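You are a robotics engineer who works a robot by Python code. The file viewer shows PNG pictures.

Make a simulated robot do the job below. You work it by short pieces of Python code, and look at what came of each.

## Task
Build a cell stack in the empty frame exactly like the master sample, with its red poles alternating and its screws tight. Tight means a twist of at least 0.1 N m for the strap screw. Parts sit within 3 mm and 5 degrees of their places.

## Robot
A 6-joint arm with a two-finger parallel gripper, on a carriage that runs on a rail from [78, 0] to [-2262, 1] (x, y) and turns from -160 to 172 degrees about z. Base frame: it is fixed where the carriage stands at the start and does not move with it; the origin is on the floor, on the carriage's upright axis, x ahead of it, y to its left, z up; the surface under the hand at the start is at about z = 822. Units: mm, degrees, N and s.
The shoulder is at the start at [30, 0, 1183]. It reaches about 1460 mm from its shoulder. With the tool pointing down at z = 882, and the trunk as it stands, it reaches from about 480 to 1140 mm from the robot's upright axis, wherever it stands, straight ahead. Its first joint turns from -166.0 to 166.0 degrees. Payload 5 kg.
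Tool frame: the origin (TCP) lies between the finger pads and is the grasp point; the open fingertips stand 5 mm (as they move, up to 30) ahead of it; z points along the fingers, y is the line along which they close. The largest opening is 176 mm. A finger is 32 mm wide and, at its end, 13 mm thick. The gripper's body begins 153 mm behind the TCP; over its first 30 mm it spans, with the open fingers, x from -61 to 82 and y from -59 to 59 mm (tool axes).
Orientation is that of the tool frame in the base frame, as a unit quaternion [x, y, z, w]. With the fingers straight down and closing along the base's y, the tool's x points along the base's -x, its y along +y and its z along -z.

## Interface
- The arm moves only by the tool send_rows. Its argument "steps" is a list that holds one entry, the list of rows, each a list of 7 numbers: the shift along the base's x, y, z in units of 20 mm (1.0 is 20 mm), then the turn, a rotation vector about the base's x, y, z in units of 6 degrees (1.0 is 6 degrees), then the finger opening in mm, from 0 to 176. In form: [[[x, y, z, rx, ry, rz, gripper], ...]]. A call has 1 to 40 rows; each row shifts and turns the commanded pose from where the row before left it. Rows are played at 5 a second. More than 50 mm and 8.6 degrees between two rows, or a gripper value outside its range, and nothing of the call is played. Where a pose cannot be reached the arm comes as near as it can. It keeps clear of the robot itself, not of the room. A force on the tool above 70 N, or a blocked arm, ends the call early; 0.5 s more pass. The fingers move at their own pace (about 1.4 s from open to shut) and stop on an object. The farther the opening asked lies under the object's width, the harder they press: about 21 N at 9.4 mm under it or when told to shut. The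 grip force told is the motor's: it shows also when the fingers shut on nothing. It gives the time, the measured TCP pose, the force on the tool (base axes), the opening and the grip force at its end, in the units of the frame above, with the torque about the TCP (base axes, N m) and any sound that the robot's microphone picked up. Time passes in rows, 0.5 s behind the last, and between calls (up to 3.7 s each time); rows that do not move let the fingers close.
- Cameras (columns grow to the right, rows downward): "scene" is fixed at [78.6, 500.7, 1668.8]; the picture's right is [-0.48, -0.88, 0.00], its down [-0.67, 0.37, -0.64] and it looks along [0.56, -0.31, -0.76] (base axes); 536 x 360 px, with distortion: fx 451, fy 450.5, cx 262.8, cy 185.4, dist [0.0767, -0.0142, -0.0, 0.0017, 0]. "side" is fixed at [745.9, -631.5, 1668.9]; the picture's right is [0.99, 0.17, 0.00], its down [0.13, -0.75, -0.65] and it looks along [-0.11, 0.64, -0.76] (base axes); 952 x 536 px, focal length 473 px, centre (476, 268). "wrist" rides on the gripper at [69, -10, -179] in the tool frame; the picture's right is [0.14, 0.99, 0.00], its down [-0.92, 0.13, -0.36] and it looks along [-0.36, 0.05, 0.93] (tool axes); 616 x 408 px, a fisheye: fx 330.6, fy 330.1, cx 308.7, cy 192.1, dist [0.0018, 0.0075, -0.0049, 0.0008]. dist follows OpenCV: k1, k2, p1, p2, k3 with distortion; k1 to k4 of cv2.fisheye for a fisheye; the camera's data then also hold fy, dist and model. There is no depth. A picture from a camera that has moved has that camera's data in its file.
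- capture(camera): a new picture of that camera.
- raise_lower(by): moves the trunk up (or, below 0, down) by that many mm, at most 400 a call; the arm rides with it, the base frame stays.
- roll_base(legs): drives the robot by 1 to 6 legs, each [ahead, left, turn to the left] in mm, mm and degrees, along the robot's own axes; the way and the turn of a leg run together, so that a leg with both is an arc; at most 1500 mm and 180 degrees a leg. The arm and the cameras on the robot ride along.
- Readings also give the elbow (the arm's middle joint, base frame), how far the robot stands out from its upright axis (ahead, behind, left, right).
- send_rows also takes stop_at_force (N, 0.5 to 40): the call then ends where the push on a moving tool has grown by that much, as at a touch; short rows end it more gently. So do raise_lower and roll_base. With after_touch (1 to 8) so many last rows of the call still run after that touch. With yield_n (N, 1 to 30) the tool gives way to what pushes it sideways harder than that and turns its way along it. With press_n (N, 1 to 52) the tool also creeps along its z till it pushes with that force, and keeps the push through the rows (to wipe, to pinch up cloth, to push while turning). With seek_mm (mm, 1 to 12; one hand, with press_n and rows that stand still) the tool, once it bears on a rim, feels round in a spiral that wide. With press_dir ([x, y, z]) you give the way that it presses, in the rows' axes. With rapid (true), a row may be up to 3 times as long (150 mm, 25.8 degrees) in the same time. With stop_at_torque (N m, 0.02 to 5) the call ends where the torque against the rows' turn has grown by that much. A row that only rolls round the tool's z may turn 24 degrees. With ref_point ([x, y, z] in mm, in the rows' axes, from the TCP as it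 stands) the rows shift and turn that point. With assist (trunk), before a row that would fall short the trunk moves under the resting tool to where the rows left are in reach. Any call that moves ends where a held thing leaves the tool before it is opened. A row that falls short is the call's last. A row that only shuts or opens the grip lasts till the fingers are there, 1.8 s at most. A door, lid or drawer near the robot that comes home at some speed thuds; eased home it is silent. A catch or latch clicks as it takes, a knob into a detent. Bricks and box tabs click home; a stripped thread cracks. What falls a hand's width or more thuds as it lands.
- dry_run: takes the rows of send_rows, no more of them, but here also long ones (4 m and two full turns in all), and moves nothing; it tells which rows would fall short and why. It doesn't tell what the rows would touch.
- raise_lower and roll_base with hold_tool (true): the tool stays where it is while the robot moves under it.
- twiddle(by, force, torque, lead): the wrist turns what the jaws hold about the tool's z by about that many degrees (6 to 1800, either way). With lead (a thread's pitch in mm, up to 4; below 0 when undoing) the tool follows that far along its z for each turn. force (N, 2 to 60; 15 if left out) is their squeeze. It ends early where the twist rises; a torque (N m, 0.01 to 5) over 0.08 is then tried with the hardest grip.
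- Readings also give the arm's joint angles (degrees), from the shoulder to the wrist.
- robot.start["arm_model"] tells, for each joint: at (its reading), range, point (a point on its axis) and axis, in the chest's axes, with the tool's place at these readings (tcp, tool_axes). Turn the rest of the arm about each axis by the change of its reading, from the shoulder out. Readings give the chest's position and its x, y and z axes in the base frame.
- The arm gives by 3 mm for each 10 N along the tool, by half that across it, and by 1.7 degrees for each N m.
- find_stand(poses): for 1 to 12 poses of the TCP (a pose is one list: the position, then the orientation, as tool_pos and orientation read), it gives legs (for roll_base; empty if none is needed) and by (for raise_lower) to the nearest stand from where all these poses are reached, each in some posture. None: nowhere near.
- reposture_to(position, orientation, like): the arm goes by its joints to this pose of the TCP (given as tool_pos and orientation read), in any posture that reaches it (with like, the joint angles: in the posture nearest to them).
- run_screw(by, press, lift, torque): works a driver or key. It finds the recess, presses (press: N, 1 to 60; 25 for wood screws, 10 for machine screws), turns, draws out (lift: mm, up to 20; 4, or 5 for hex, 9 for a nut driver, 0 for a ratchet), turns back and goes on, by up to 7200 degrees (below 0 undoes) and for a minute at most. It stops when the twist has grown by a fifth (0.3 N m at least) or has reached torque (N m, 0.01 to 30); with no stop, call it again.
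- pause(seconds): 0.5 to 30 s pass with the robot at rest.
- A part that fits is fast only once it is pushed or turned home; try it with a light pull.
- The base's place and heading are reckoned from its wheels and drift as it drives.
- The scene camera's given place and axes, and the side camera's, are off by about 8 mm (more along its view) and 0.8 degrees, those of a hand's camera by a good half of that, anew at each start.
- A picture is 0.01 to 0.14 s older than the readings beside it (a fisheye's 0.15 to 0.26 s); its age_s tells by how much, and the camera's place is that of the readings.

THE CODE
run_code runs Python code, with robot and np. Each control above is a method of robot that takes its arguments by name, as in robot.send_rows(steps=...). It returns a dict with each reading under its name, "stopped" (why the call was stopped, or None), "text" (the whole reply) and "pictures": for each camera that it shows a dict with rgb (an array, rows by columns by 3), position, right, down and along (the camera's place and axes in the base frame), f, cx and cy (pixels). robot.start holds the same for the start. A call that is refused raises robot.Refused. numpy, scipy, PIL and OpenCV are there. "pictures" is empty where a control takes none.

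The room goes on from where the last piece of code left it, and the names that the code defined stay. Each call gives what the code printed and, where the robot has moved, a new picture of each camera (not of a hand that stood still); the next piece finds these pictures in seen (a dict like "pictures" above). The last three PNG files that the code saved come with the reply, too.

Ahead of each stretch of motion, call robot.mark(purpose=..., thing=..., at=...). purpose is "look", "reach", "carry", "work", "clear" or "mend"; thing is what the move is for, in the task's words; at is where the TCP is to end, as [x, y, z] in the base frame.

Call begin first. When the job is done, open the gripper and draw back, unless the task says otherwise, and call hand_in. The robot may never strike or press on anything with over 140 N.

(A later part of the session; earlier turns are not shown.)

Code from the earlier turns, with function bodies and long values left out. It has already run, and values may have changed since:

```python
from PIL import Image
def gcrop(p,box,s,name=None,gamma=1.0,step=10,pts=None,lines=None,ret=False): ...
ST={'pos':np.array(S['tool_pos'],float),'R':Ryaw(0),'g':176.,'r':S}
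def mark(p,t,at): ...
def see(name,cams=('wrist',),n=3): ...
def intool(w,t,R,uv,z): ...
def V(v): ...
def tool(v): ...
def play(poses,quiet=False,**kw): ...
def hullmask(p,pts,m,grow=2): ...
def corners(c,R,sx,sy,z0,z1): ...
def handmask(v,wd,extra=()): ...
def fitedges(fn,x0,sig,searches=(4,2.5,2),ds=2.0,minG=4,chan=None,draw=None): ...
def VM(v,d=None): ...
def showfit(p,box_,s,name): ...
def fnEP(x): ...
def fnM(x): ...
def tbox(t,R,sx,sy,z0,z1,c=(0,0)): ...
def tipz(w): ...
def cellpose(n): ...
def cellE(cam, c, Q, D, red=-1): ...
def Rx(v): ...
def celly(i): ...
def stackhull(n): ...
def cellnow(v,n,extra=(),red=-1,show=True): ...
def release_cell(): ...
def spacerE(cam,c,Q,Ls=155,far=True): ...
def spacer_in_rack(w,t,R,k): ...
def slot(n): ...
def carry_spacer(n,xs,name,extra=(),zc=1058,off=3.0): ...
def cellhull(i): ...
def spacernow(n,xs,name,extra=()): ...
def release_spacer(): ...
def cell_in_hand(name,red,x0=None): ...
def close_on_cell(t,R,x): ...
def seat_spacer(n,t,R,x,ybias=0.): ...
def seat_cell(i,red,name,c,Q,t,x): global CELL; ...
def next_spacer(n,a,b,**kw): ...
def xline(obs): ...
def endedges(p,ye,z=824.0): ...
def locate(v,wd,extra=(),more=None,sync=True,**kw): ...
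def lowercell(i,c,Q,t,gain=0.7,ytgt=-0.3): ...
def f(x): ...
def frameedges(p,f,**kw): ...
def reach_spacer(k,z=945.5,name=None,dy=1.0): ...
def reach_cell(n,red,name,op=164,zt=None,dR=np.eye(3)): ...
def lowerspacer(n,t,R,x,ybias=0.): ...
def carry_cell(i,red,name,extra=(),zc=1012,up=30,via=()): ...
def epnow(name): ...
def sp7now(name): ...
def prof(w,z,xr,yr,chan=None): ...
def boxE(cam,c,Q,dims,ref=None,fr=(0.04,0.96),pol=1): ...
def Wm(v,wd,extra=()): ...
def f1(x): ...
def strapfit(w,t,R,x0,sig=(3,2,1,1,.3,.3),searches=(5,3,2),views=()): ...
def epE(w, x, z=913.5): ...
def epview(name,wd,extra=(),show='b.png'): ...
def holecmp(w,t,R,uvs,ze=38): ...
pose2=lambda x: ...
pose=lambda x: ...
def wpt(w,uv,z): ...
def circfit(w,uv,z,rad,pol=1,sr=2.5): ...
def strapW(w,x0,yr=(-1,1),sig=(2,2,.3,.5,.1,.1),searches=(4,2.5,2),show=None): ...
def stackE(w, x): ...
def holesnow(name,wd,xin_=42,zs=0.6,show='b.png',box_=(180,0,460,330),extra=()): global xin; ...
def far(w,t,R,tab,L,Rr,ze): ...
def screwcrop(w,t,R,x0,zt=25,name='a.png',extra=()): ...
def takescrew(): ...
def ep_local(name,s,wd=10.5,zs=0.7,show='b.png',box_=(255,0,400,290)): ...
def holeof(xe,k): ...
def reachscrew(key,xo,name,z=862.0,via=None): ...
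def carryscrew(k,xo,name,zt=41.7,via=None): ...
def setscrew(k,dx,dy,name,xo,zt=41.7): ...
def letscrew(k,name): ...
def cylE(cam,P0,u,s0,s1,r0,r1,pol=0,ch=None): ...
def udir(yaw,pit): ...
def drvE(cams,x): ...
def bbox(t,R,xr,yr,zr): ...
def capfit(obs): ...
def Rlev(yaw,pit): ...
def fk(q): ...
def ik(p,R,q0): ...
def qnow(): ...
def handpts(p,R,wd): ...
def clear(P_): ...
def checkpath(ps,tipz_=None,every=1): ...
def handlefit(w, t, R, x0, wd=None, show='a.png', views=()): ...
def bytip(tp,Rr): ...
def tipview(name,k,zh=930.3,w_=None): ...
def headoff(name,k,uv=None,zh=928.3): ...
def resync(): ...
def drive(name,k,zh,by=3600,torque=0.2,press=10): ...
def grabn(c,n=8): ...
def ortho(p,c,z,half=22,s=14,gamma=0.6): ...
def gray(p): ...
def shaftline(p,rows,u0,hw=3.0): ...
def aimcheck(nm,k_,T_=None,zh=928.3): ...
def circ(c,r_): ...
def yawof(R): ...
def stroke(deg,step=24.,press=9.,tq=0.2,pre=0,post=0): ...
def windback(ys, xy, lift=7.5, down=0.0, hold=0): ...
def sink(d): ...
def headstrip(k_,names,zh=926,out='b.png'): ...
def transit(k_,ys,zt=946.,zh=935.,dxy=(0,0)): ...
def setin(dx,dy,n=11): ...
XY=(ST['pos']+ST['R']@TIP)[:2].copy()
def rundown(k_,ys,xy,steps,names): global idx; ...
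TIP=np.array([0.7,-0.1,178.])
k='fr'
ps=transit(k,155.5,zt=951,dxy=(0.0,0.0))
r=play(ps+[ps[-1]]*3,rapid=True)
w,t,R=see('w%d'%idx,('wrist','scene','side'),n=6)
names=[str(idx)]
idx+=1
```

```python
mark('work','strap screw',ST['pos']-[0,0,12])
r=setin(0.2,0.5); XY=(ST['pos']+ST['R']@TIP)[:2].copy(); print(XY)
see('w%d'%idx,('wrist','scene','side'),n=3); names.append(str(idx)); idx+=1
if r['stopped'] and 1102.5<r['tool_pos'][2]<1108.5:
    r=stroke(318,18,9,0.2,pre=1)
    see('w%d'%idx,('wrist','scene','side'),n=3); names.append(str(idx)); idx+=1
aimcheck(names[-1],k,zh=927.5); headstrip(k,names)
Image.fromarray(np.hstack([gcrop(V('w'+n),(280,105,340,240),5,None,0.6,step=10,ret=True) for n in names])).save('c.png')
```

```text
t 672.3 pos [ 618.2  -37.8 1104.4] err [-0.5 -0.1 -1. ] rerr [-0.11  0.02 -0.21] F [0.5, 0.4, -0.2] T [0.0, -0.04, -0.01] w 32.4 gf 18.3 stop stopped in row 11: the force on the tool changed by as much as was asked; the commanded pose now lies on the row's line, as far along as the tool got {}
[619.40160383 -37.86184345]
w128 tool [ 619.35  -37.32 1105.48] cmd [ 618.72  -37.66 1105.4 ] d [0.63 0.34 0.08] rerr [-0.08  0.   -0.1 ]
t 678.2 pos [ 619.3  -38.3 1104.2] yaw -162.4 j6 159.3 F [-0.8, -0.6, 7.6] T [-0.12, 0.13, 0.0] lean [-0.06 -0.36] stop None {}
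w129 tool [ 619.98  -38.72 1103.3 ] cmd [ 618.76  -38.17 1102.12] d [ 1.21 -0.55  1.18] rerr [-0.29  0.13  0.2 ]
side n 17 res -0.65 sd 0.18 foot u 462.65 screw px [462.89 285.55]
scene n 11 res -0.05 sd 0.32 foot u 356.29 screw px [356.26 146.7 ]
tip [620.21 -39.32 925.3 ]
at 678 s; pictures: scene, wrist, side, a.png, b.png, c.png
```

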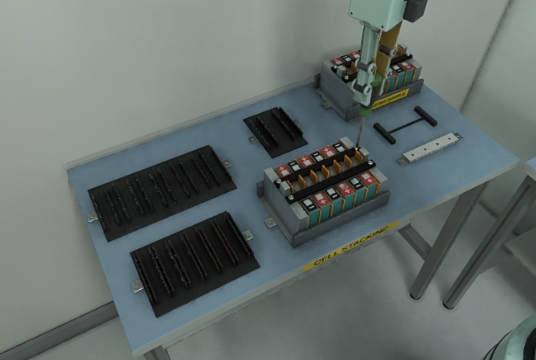

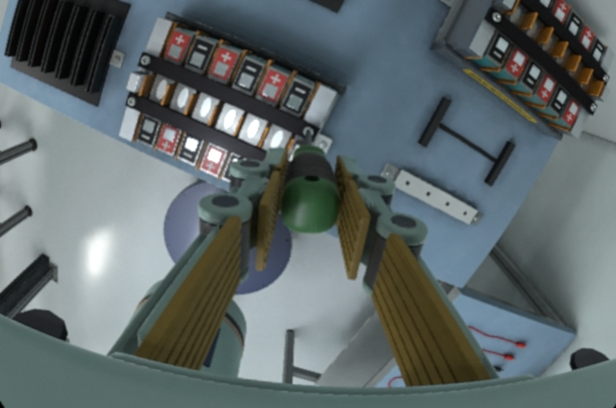

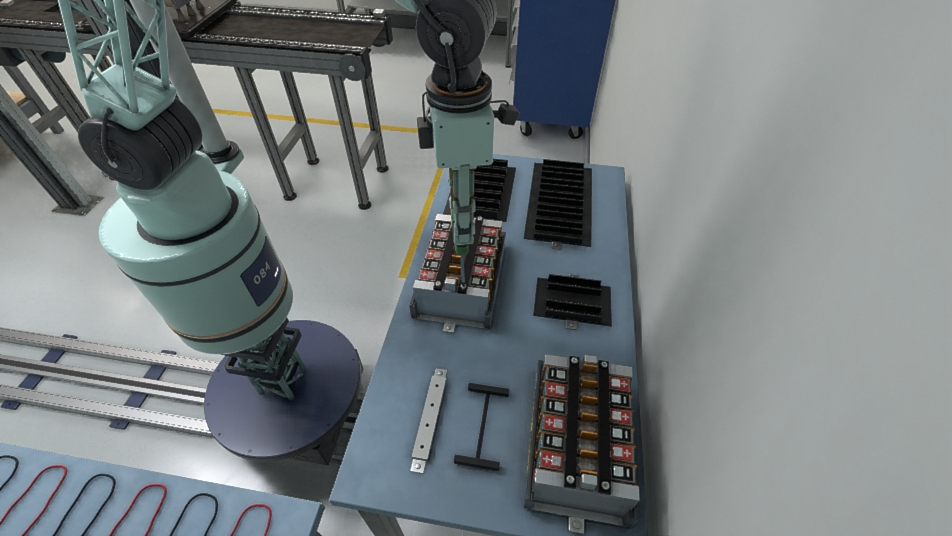

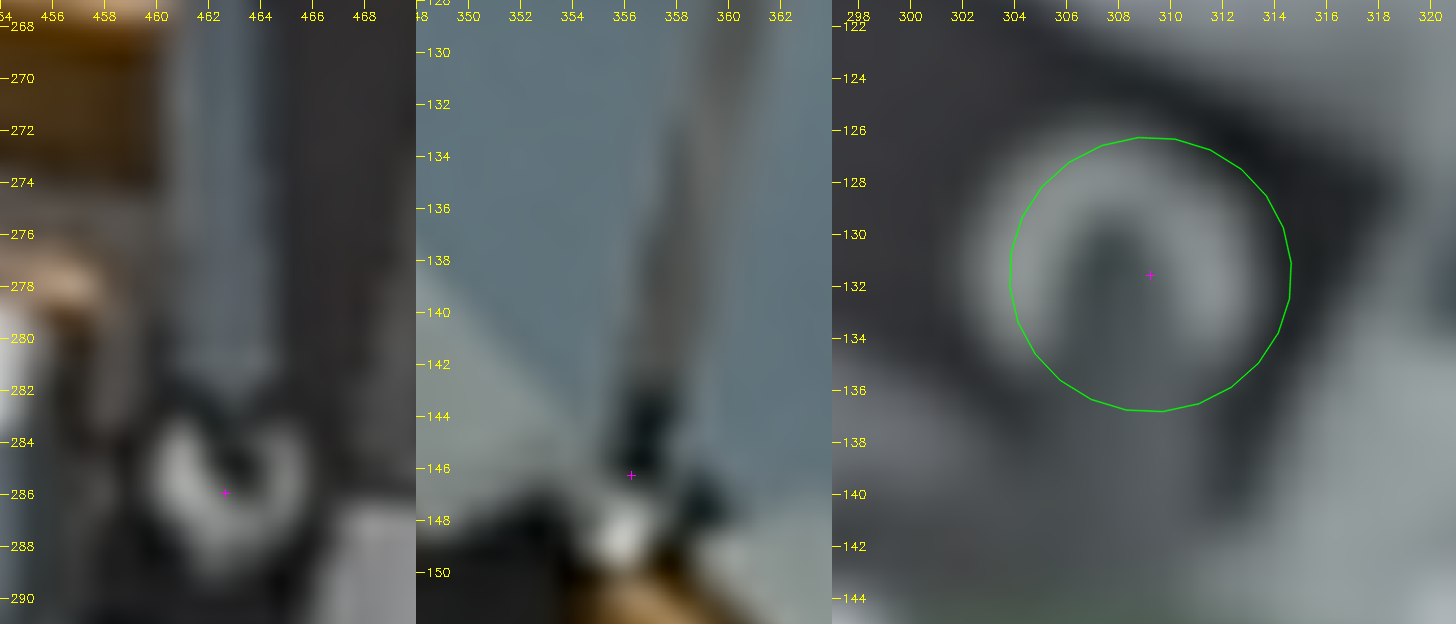

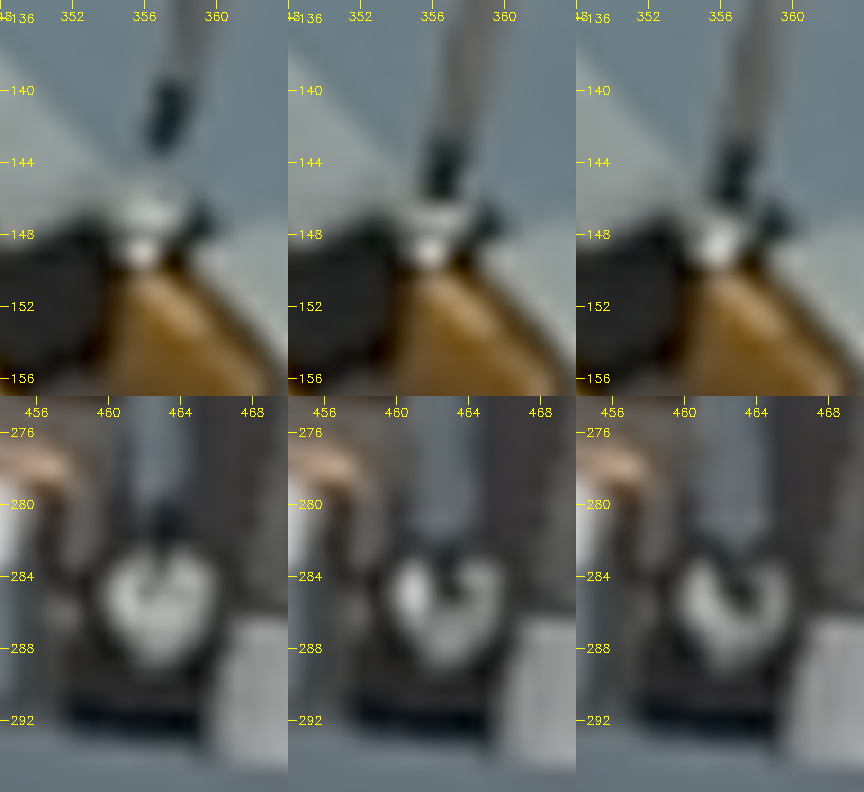

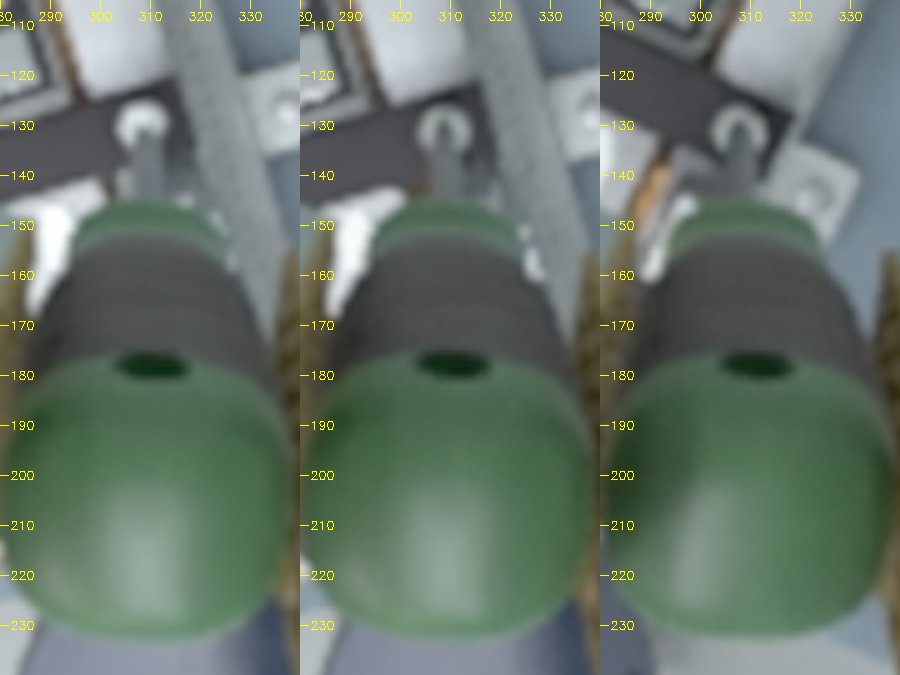

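```python
r=windback(109.5,XY,7.0,0,hold=1)
w,t,R=see('w%d'%idx,('wrist','scene','side'),n=6); aimcheck(str(idx),k,zh=927.5); nm=str(idx); idx+=1
Image.fromarray(np.hstack([gcrop(V('w'+n),(280,105,340,240),7,None,0.6,step=10,ret=True) for n in (names[0],names[-1],nm)])).save('c.png')
```

```text
t 682.2 pos [ 618.9  -36.1 1105.9] err [-0.2  1.1 -3.2] rerr [-0.03  0.16 -0.12] F [1.1, 0.7, -0.5] T [-0.01, 0.01, -0.02] w 32.4 gf 18.2 stop None {}
w130 tool [ 619.31  -36.9  1106.85] cmd [ 619.07  -37.24 1109.12] d [ 0.23  0.34 -2.27] rerr [ 0.05 -0.01 -0.04]
side n 15 res 0.55 sd 0.43 foot u 463.76 screw px [462.89 285.55]
scene n 10 res -0.75 sd 0.09 foot u 355.03 screw px [356.26 146.7 ]
tip [619.68 -37.36 928.85]
at 682 s; pictures: scene, wrist, side, a.png, c.png
```

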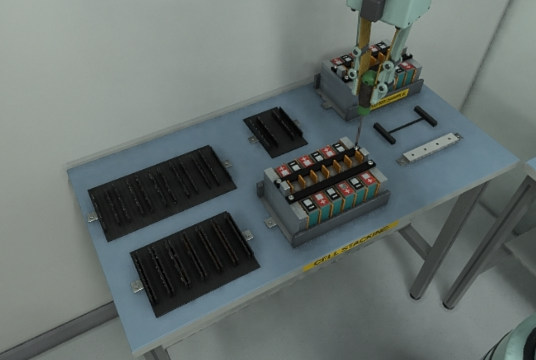

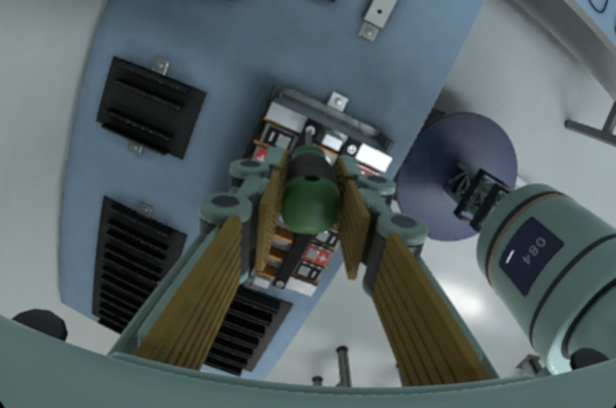

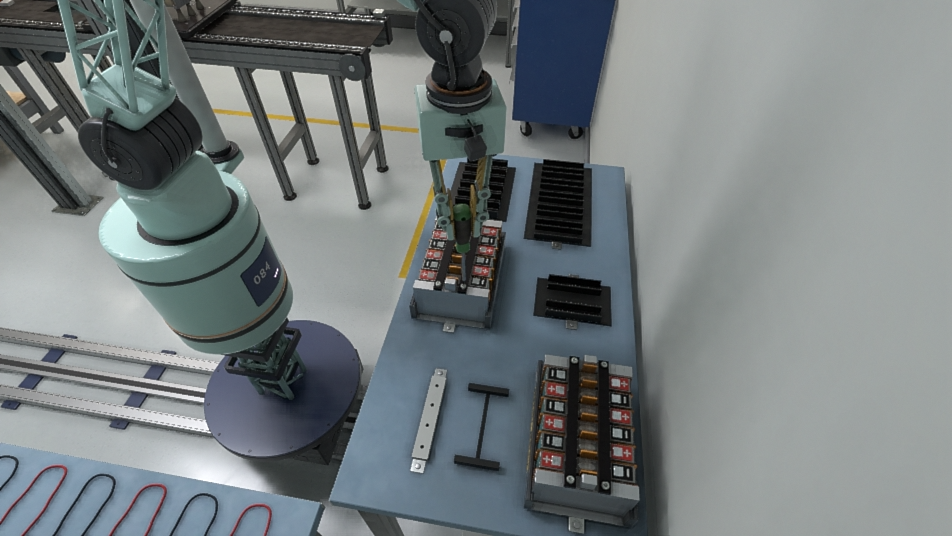

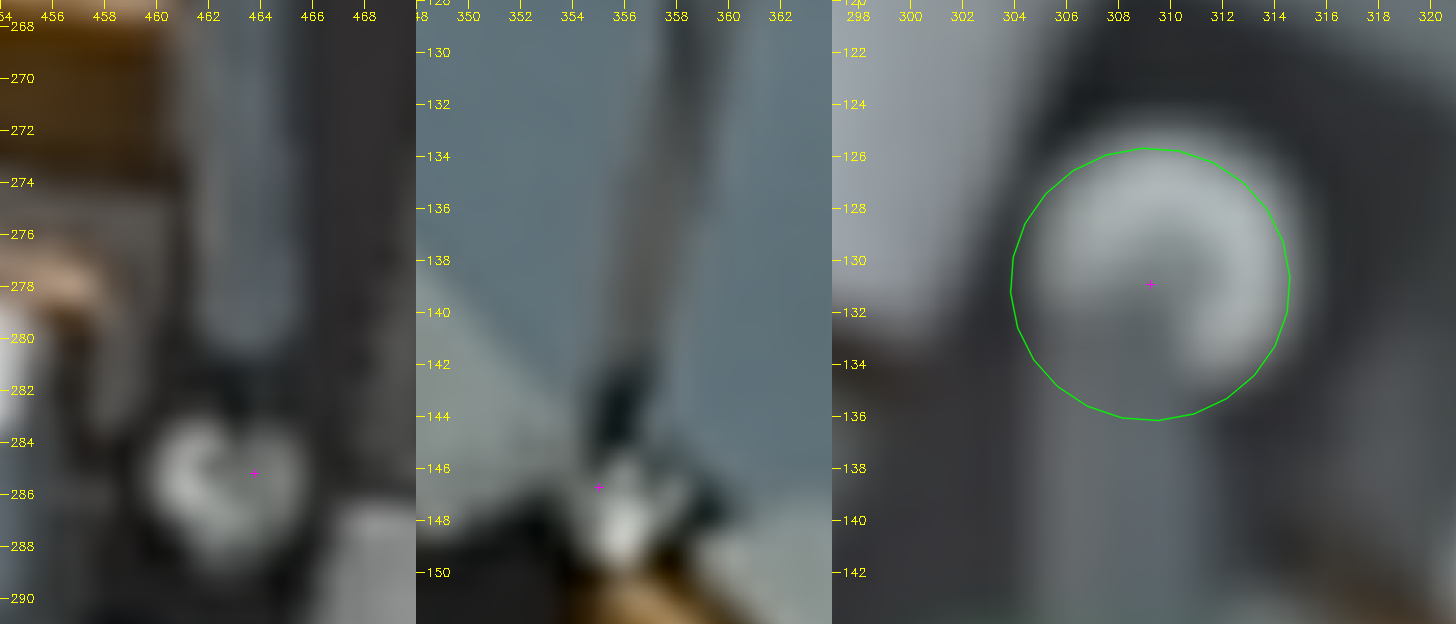

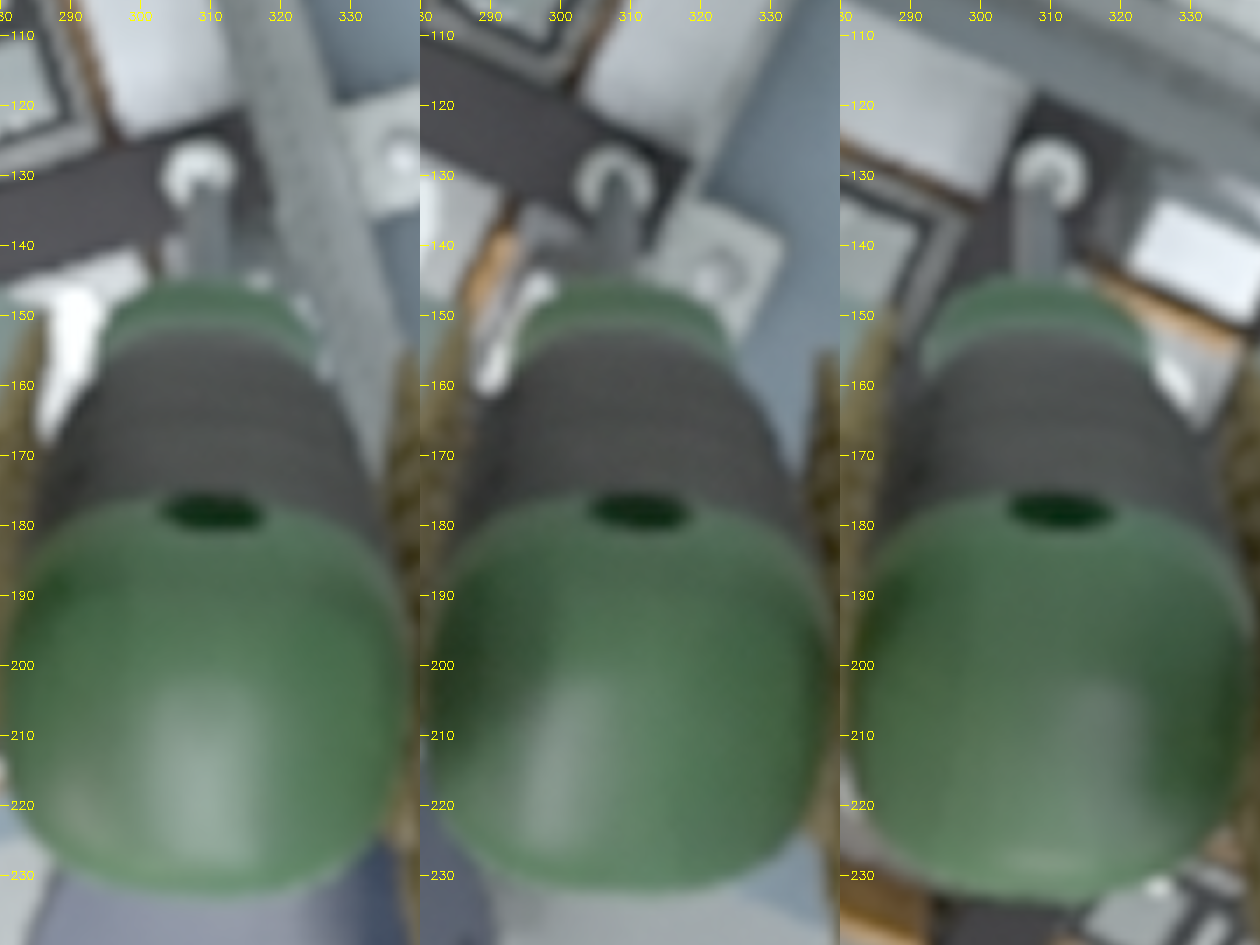

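```python
TIP=np.array([0.7,-1.6,178.])
p=ST['pos'].copy(); c=np.array([-1.6,-1.7,0])
r=play([(p+c+[0,0,0.5],ST['R'],0),(p+c+[0,0,-1.0],ST['R'],0),(p+c+[0,0,-2.5],ST['R'],0)])
XY=(ST['pos']+ST['R']@TIP)[:2].copy(); print(XY)
w,t,R=see('w%d'%idx,('wrist','scene','side'),n=6); aimcheck(str(idx),k,zh=927.5); nm2=str(idx); idx+=1
Image.fromarray(np.hstack([gcrop(V('w'+n),(280,105,340,240),7,None,0.6,step=10,ret=True) for n in (names[-1],nm,nm2)])).save('c.png')
```

```text
t 683.1 pos [ 619.   -38.2 1105.2] err [ 1.5  0.7 -1.4] rerr [-0.09  0.07 -0.12] F [-0.7, 0.7, -0.2] T [0.03, -0.01, -0.01] w 32.4 gf 17.8 stop None {}
[619.21556607 -39.06113316]
w131 tool [ 616.13  -38.68 1105.57] cmd [ 617.47  -38.94 1106.62] d [-1.34  0.26 -1.05] rerr [-0.06  0.05 -0.17]
side n 15 res 0.8 sd 0.17 foot u 462.91 screw px [462.89 285.55]
scene n 8 res -0.85 sd 0.1 foot u 356.02 screw px [356.26 146.7 ]
tip [617.71 -38.99 927.56]
at 683 s; pictures: scene, wrist, side, a.png, c.png
```

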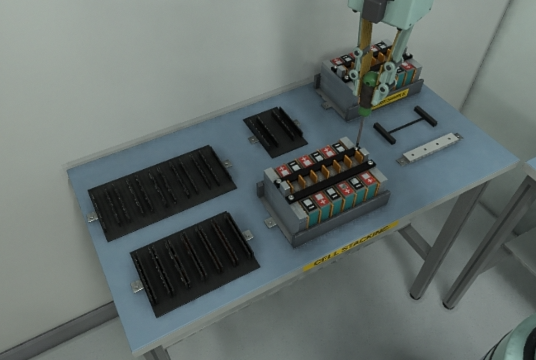

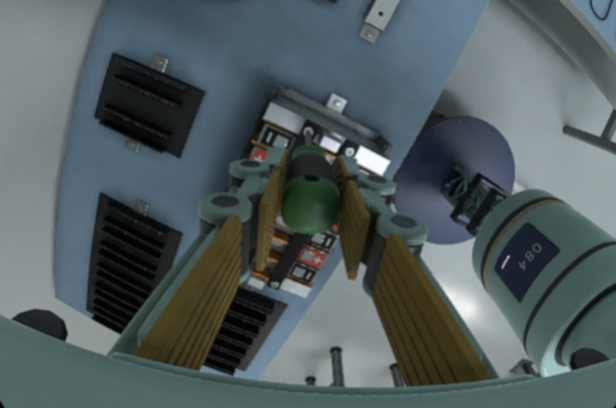

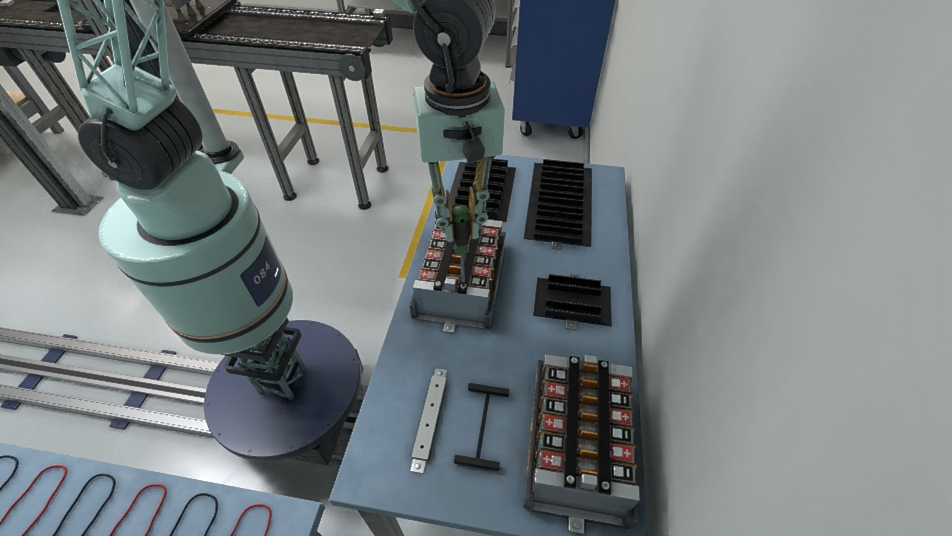

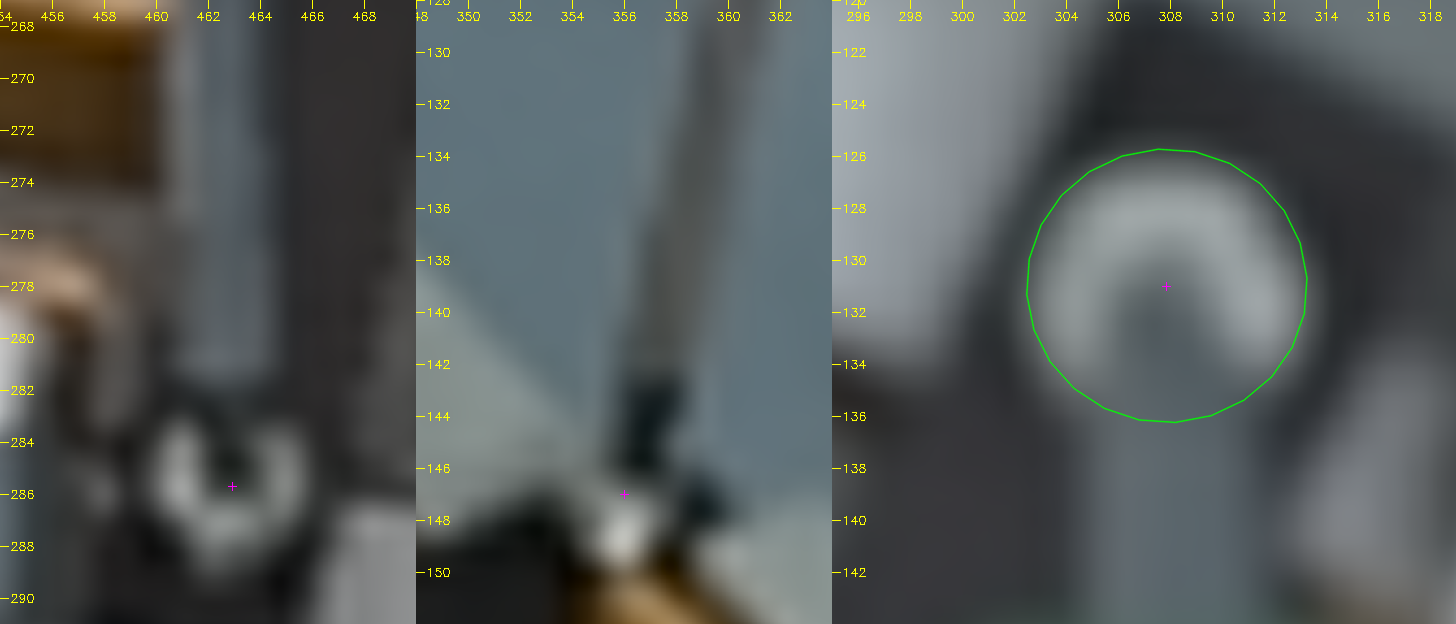

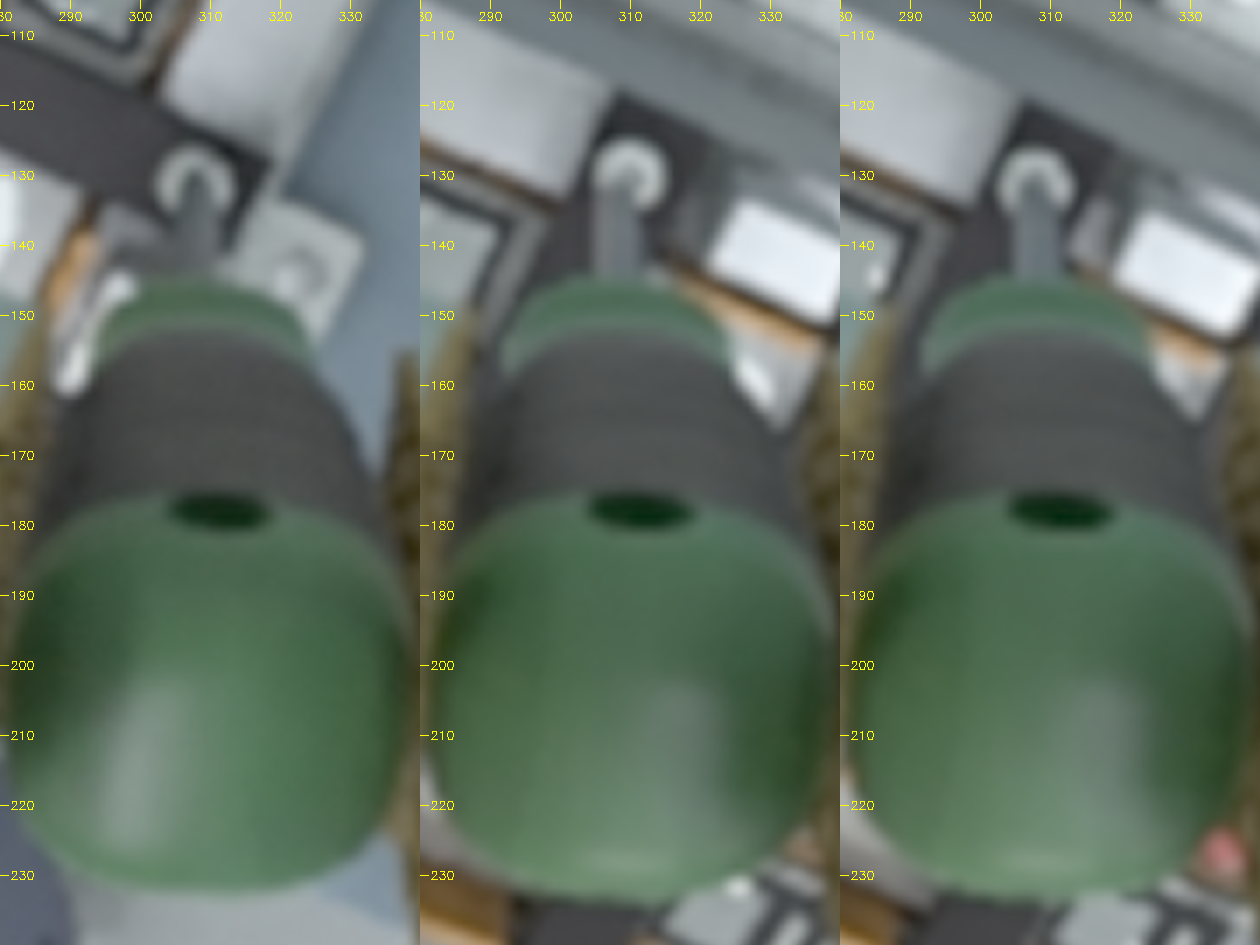

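```python
def cyc(step,lift=7.5):
    global idx
    r=stroke(272,step,9,0.2); z=r['tool_pos'][2]
    see('w%d'%idx,('wrist','scene','side'),n=3); n1=str(idx); names.append(n1); idx+=1
    if r['stopped'] or not(1098<z<1107) or np.hypot(*r['torque'][:2])>0.35:
        print('halt'); aimcheck(n1,k,zh=925); n2=n1
    else:
        r=windback(109.5,XY,lift,0,hold=0)
        see('w%d'%idx,('wrist','scene','side'),n=5); n2=str(idx); idx+=1; aimcheck(n2,k,zh=926.5)
    headstrip(k,names[-6:])
    Image.fromarray(np.hstack([gcrop(V('w'+n),(280,105,340,240),7,None,0.6,step=10,ret=True) for n in (nm2,n1,n2)])).save('c.png')
    return r
r=cyc(23)
```

```text
t 688.0 pos [ 621.5  -40.8 1102.9] yaw -162.6 j6 158.7 F [-0.5, -0.7, 7.1] T [0.06, 0.27, -0.01] lean [-0.68 -0.1 ] stop None {}
w132 tool [ 621.57  -41.   1102.98] cmd [ 619.03  -40.8  1100.97] d [ 2.54 -0.2   2.01] rerr [ 0.17  0.6  -0.06]
 t 692.1 pos [ 618.3  -38.6 1106.2] err [ 0.8  0.3 -2.3] rerr [ 0.19 -0.13 -0.28] F [-0.8, 0.7, -0.1] T [-0.02, 0.0, 0.03] w 32.2 gf 17.7 stop None {}
w133 tool [ 617.82  -37.76 1106.94] cmd [ 617.47  -38.94 1108.47] d [ 0.35  1.17 -1.53] rerr [ 0.29 -0.31 -0.22]
side n 17 res 0.0 sd 0.43 foot u 463.67 screw px [462.9  285.86]
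scene n 18 res -0.25 sd 0.23 foot u 355.11 screw px [356.19 147.  ]
tip [620.53 -37.01 928.95]
at 692 s; pictures: scene, wrist, side, a.png, b.png, c.png
```

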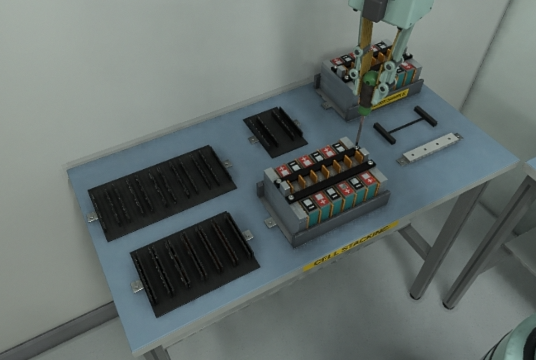

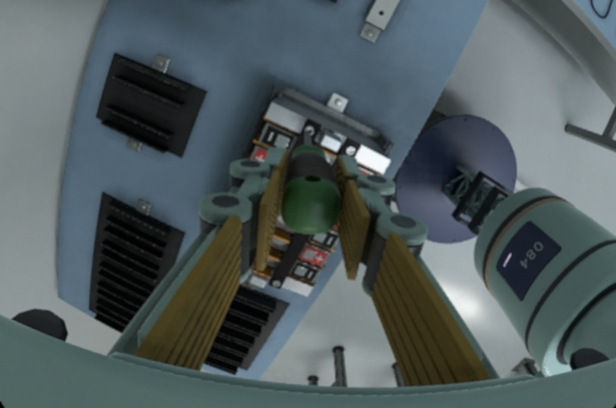

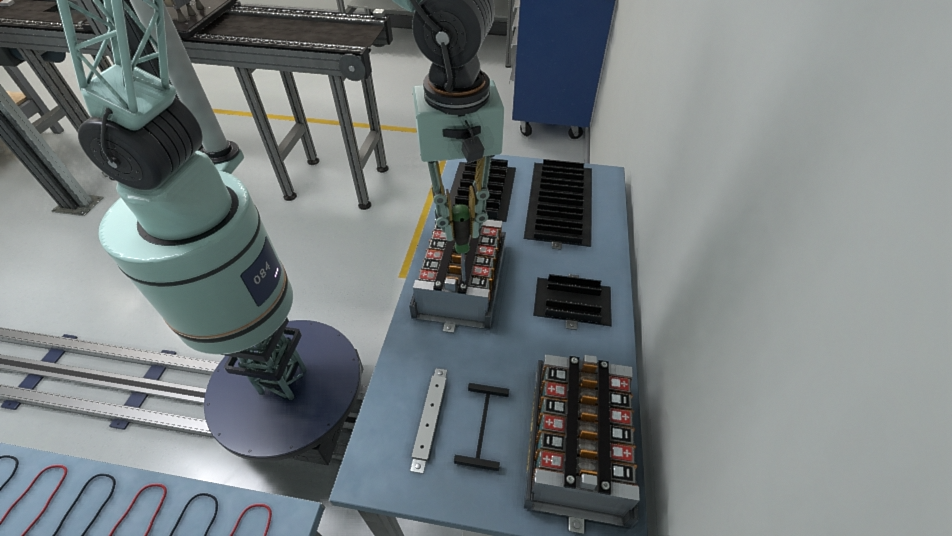

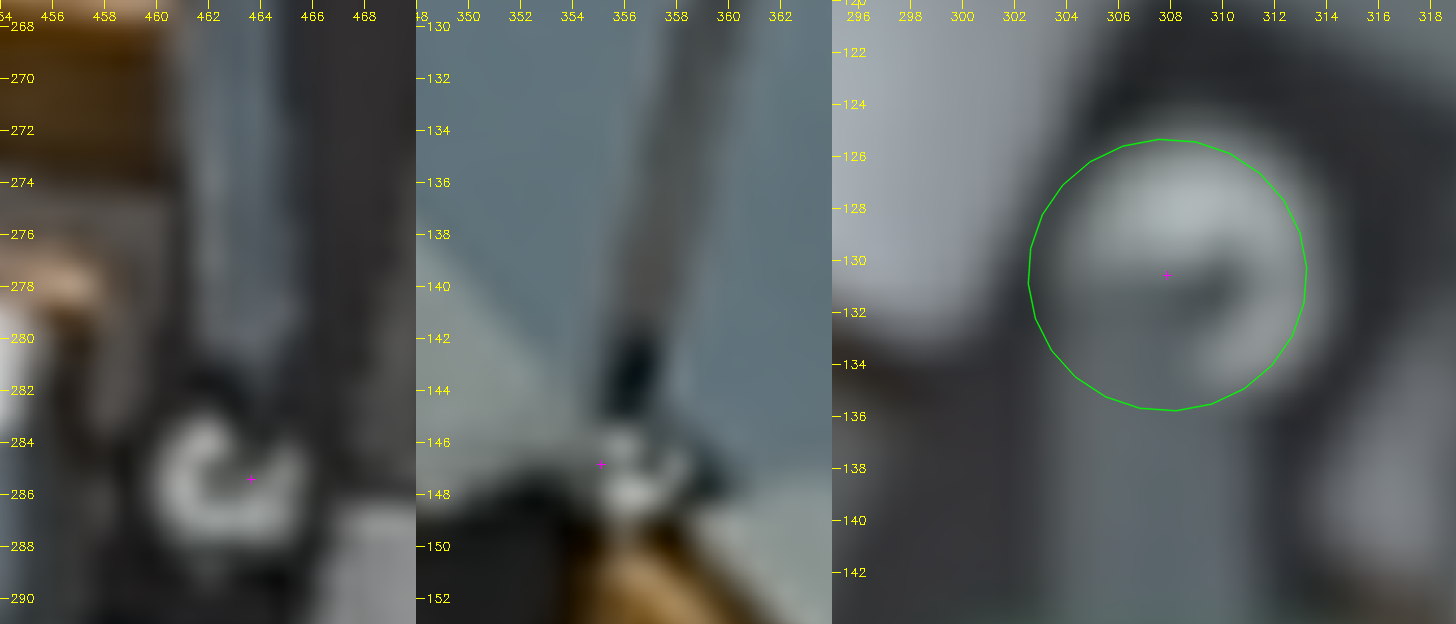

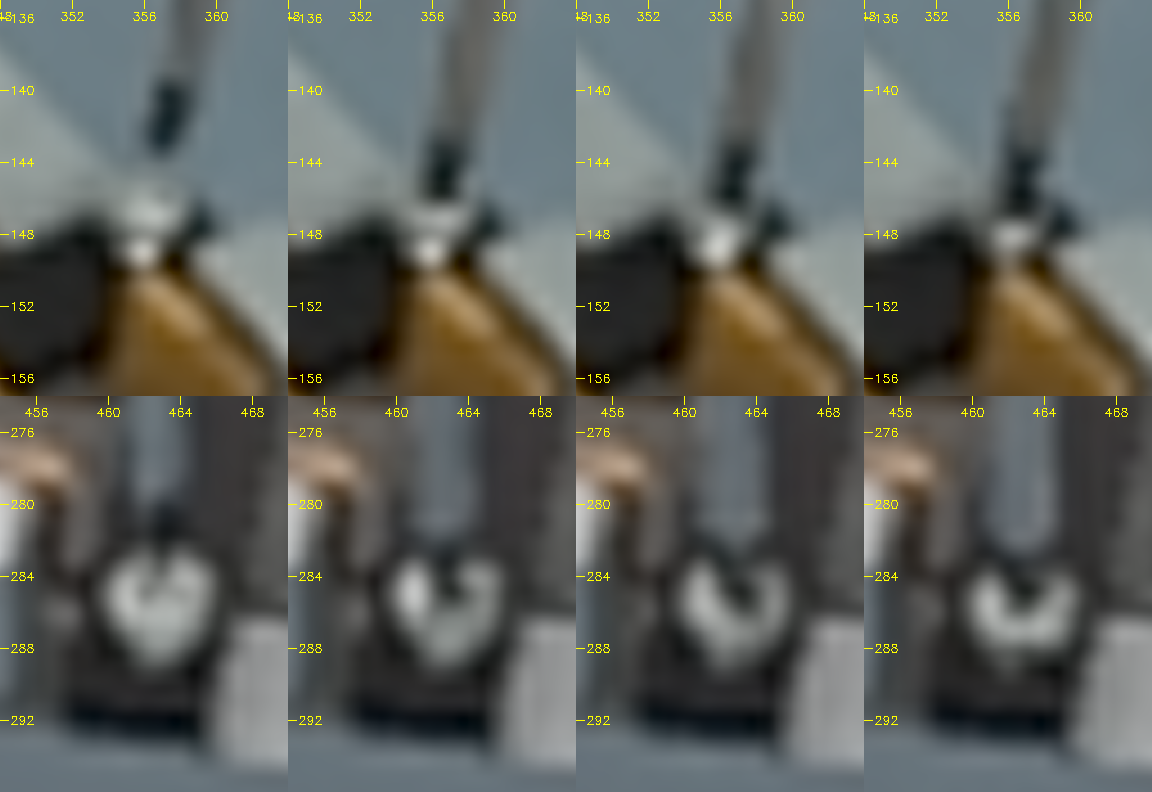

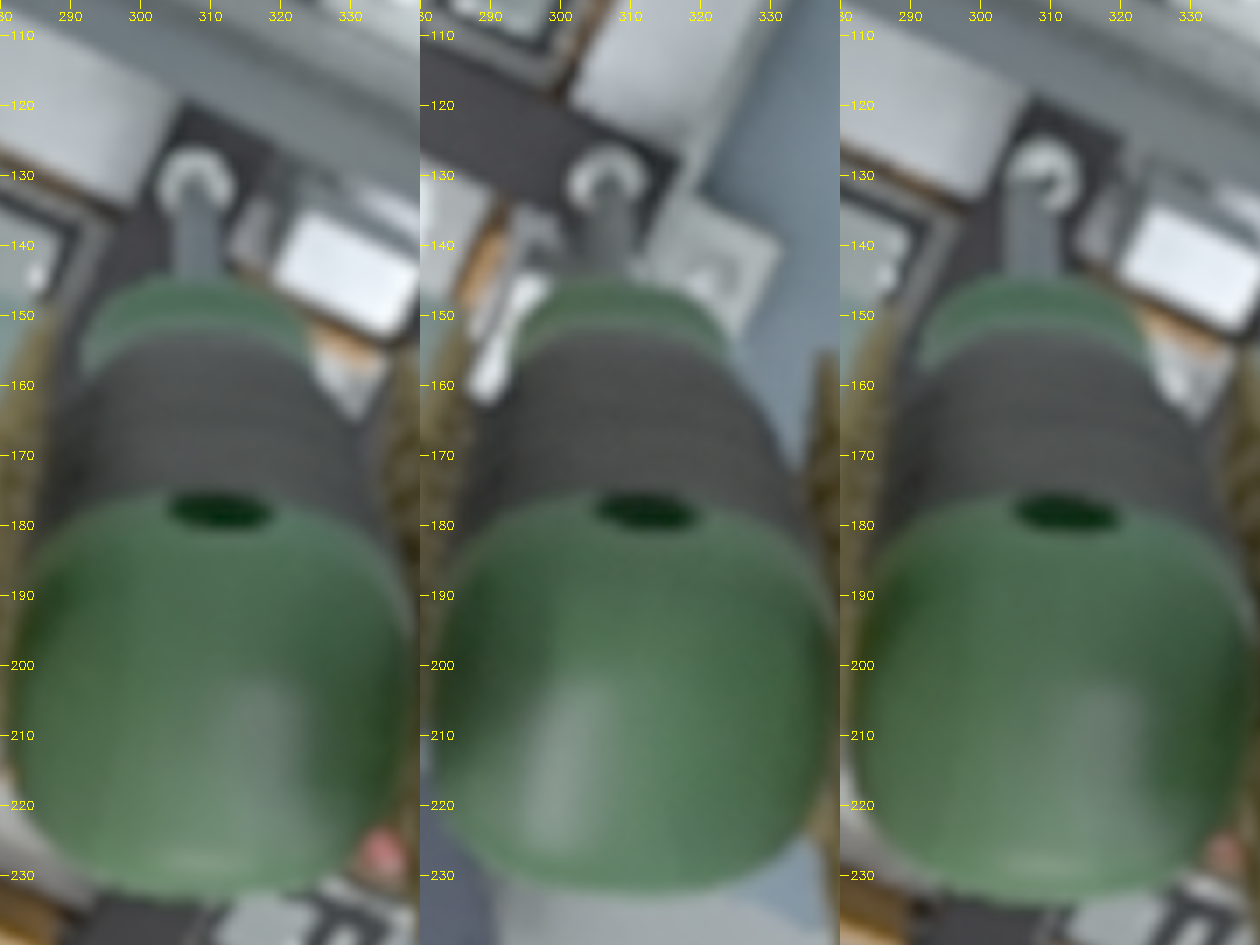

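```python
def reset_in(c,dz):
    global XY
    p=ST['pos'].copy(); c=np.r_[c,0]
    r=play([(p+c-[0,0,0.0],ST['R'],0),(p+c-[0,0,dz*0.5],ST['R'],0),(p+c-[0,0,dz],ST['R'],0)])
    XY=(ST['pos']+ST['R']@TIP)[:2].copy(); print('XY',XY.round(2)); return r
TIP=np.array([0.9,-2.1,178.])
r=reset_in([-1.5,-1.3],3.5)
r=cyc(23)
```

```text
t 693.2 pos [ 618.   -41.2 1101.9] err [ 2.  -1.  -3.1] rerr [ 0.25 -0.04 -0.12] F [-0.7, 0.1, 0.0] T [-0.01, 0.13, 0.04] w 32.2 gf 18.0 stop None {}
XY [618.25 -40.38]
t 698.1 pos [ 618.1  -43.  1102.3] yaw -162.3 j6 157.9 F [-2.2, 0.2, 7.4] T [0.16, 0.21, 0.05] lean [-0.26  0.19] stop None {}
w134 tool [ 618.59  -43.48 1101.2 ] cmd [ 618.03  -42.66 1100.28] d [ 0.56 -0.83  0.92] rerr [0.27 0.22 0.39]
 t 702.0 pos [ 616.9  -40.9 1106.4] err [ 0.9 -0.7 -1.4] rerr [-0.03  0.16 -0.54] F [-0.3, -0.2, -1.1] T [-0.06, -0.04, -0.01] w 31.7 gf 17.1 stop None {}
w135 tool [ 615.79  -40.51 1105.81] cmd [ 615.97  -40.24 1107.78] d [-0.19 -0.27 -1.97] rerr [-0.04  0.1  -0.53]
side n 14 res 0.97 sd 0.18 foot u 462.96 screw px [462.9  285.86]
scene n 12 res -0.78 sd 0.14 foot u 356.65 screw px [356.19 147.  ]
tip [617.76 -40.79 927.81]
at 702 s; pictures: scene, wrist, side, a.png, b.png, c.png
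```

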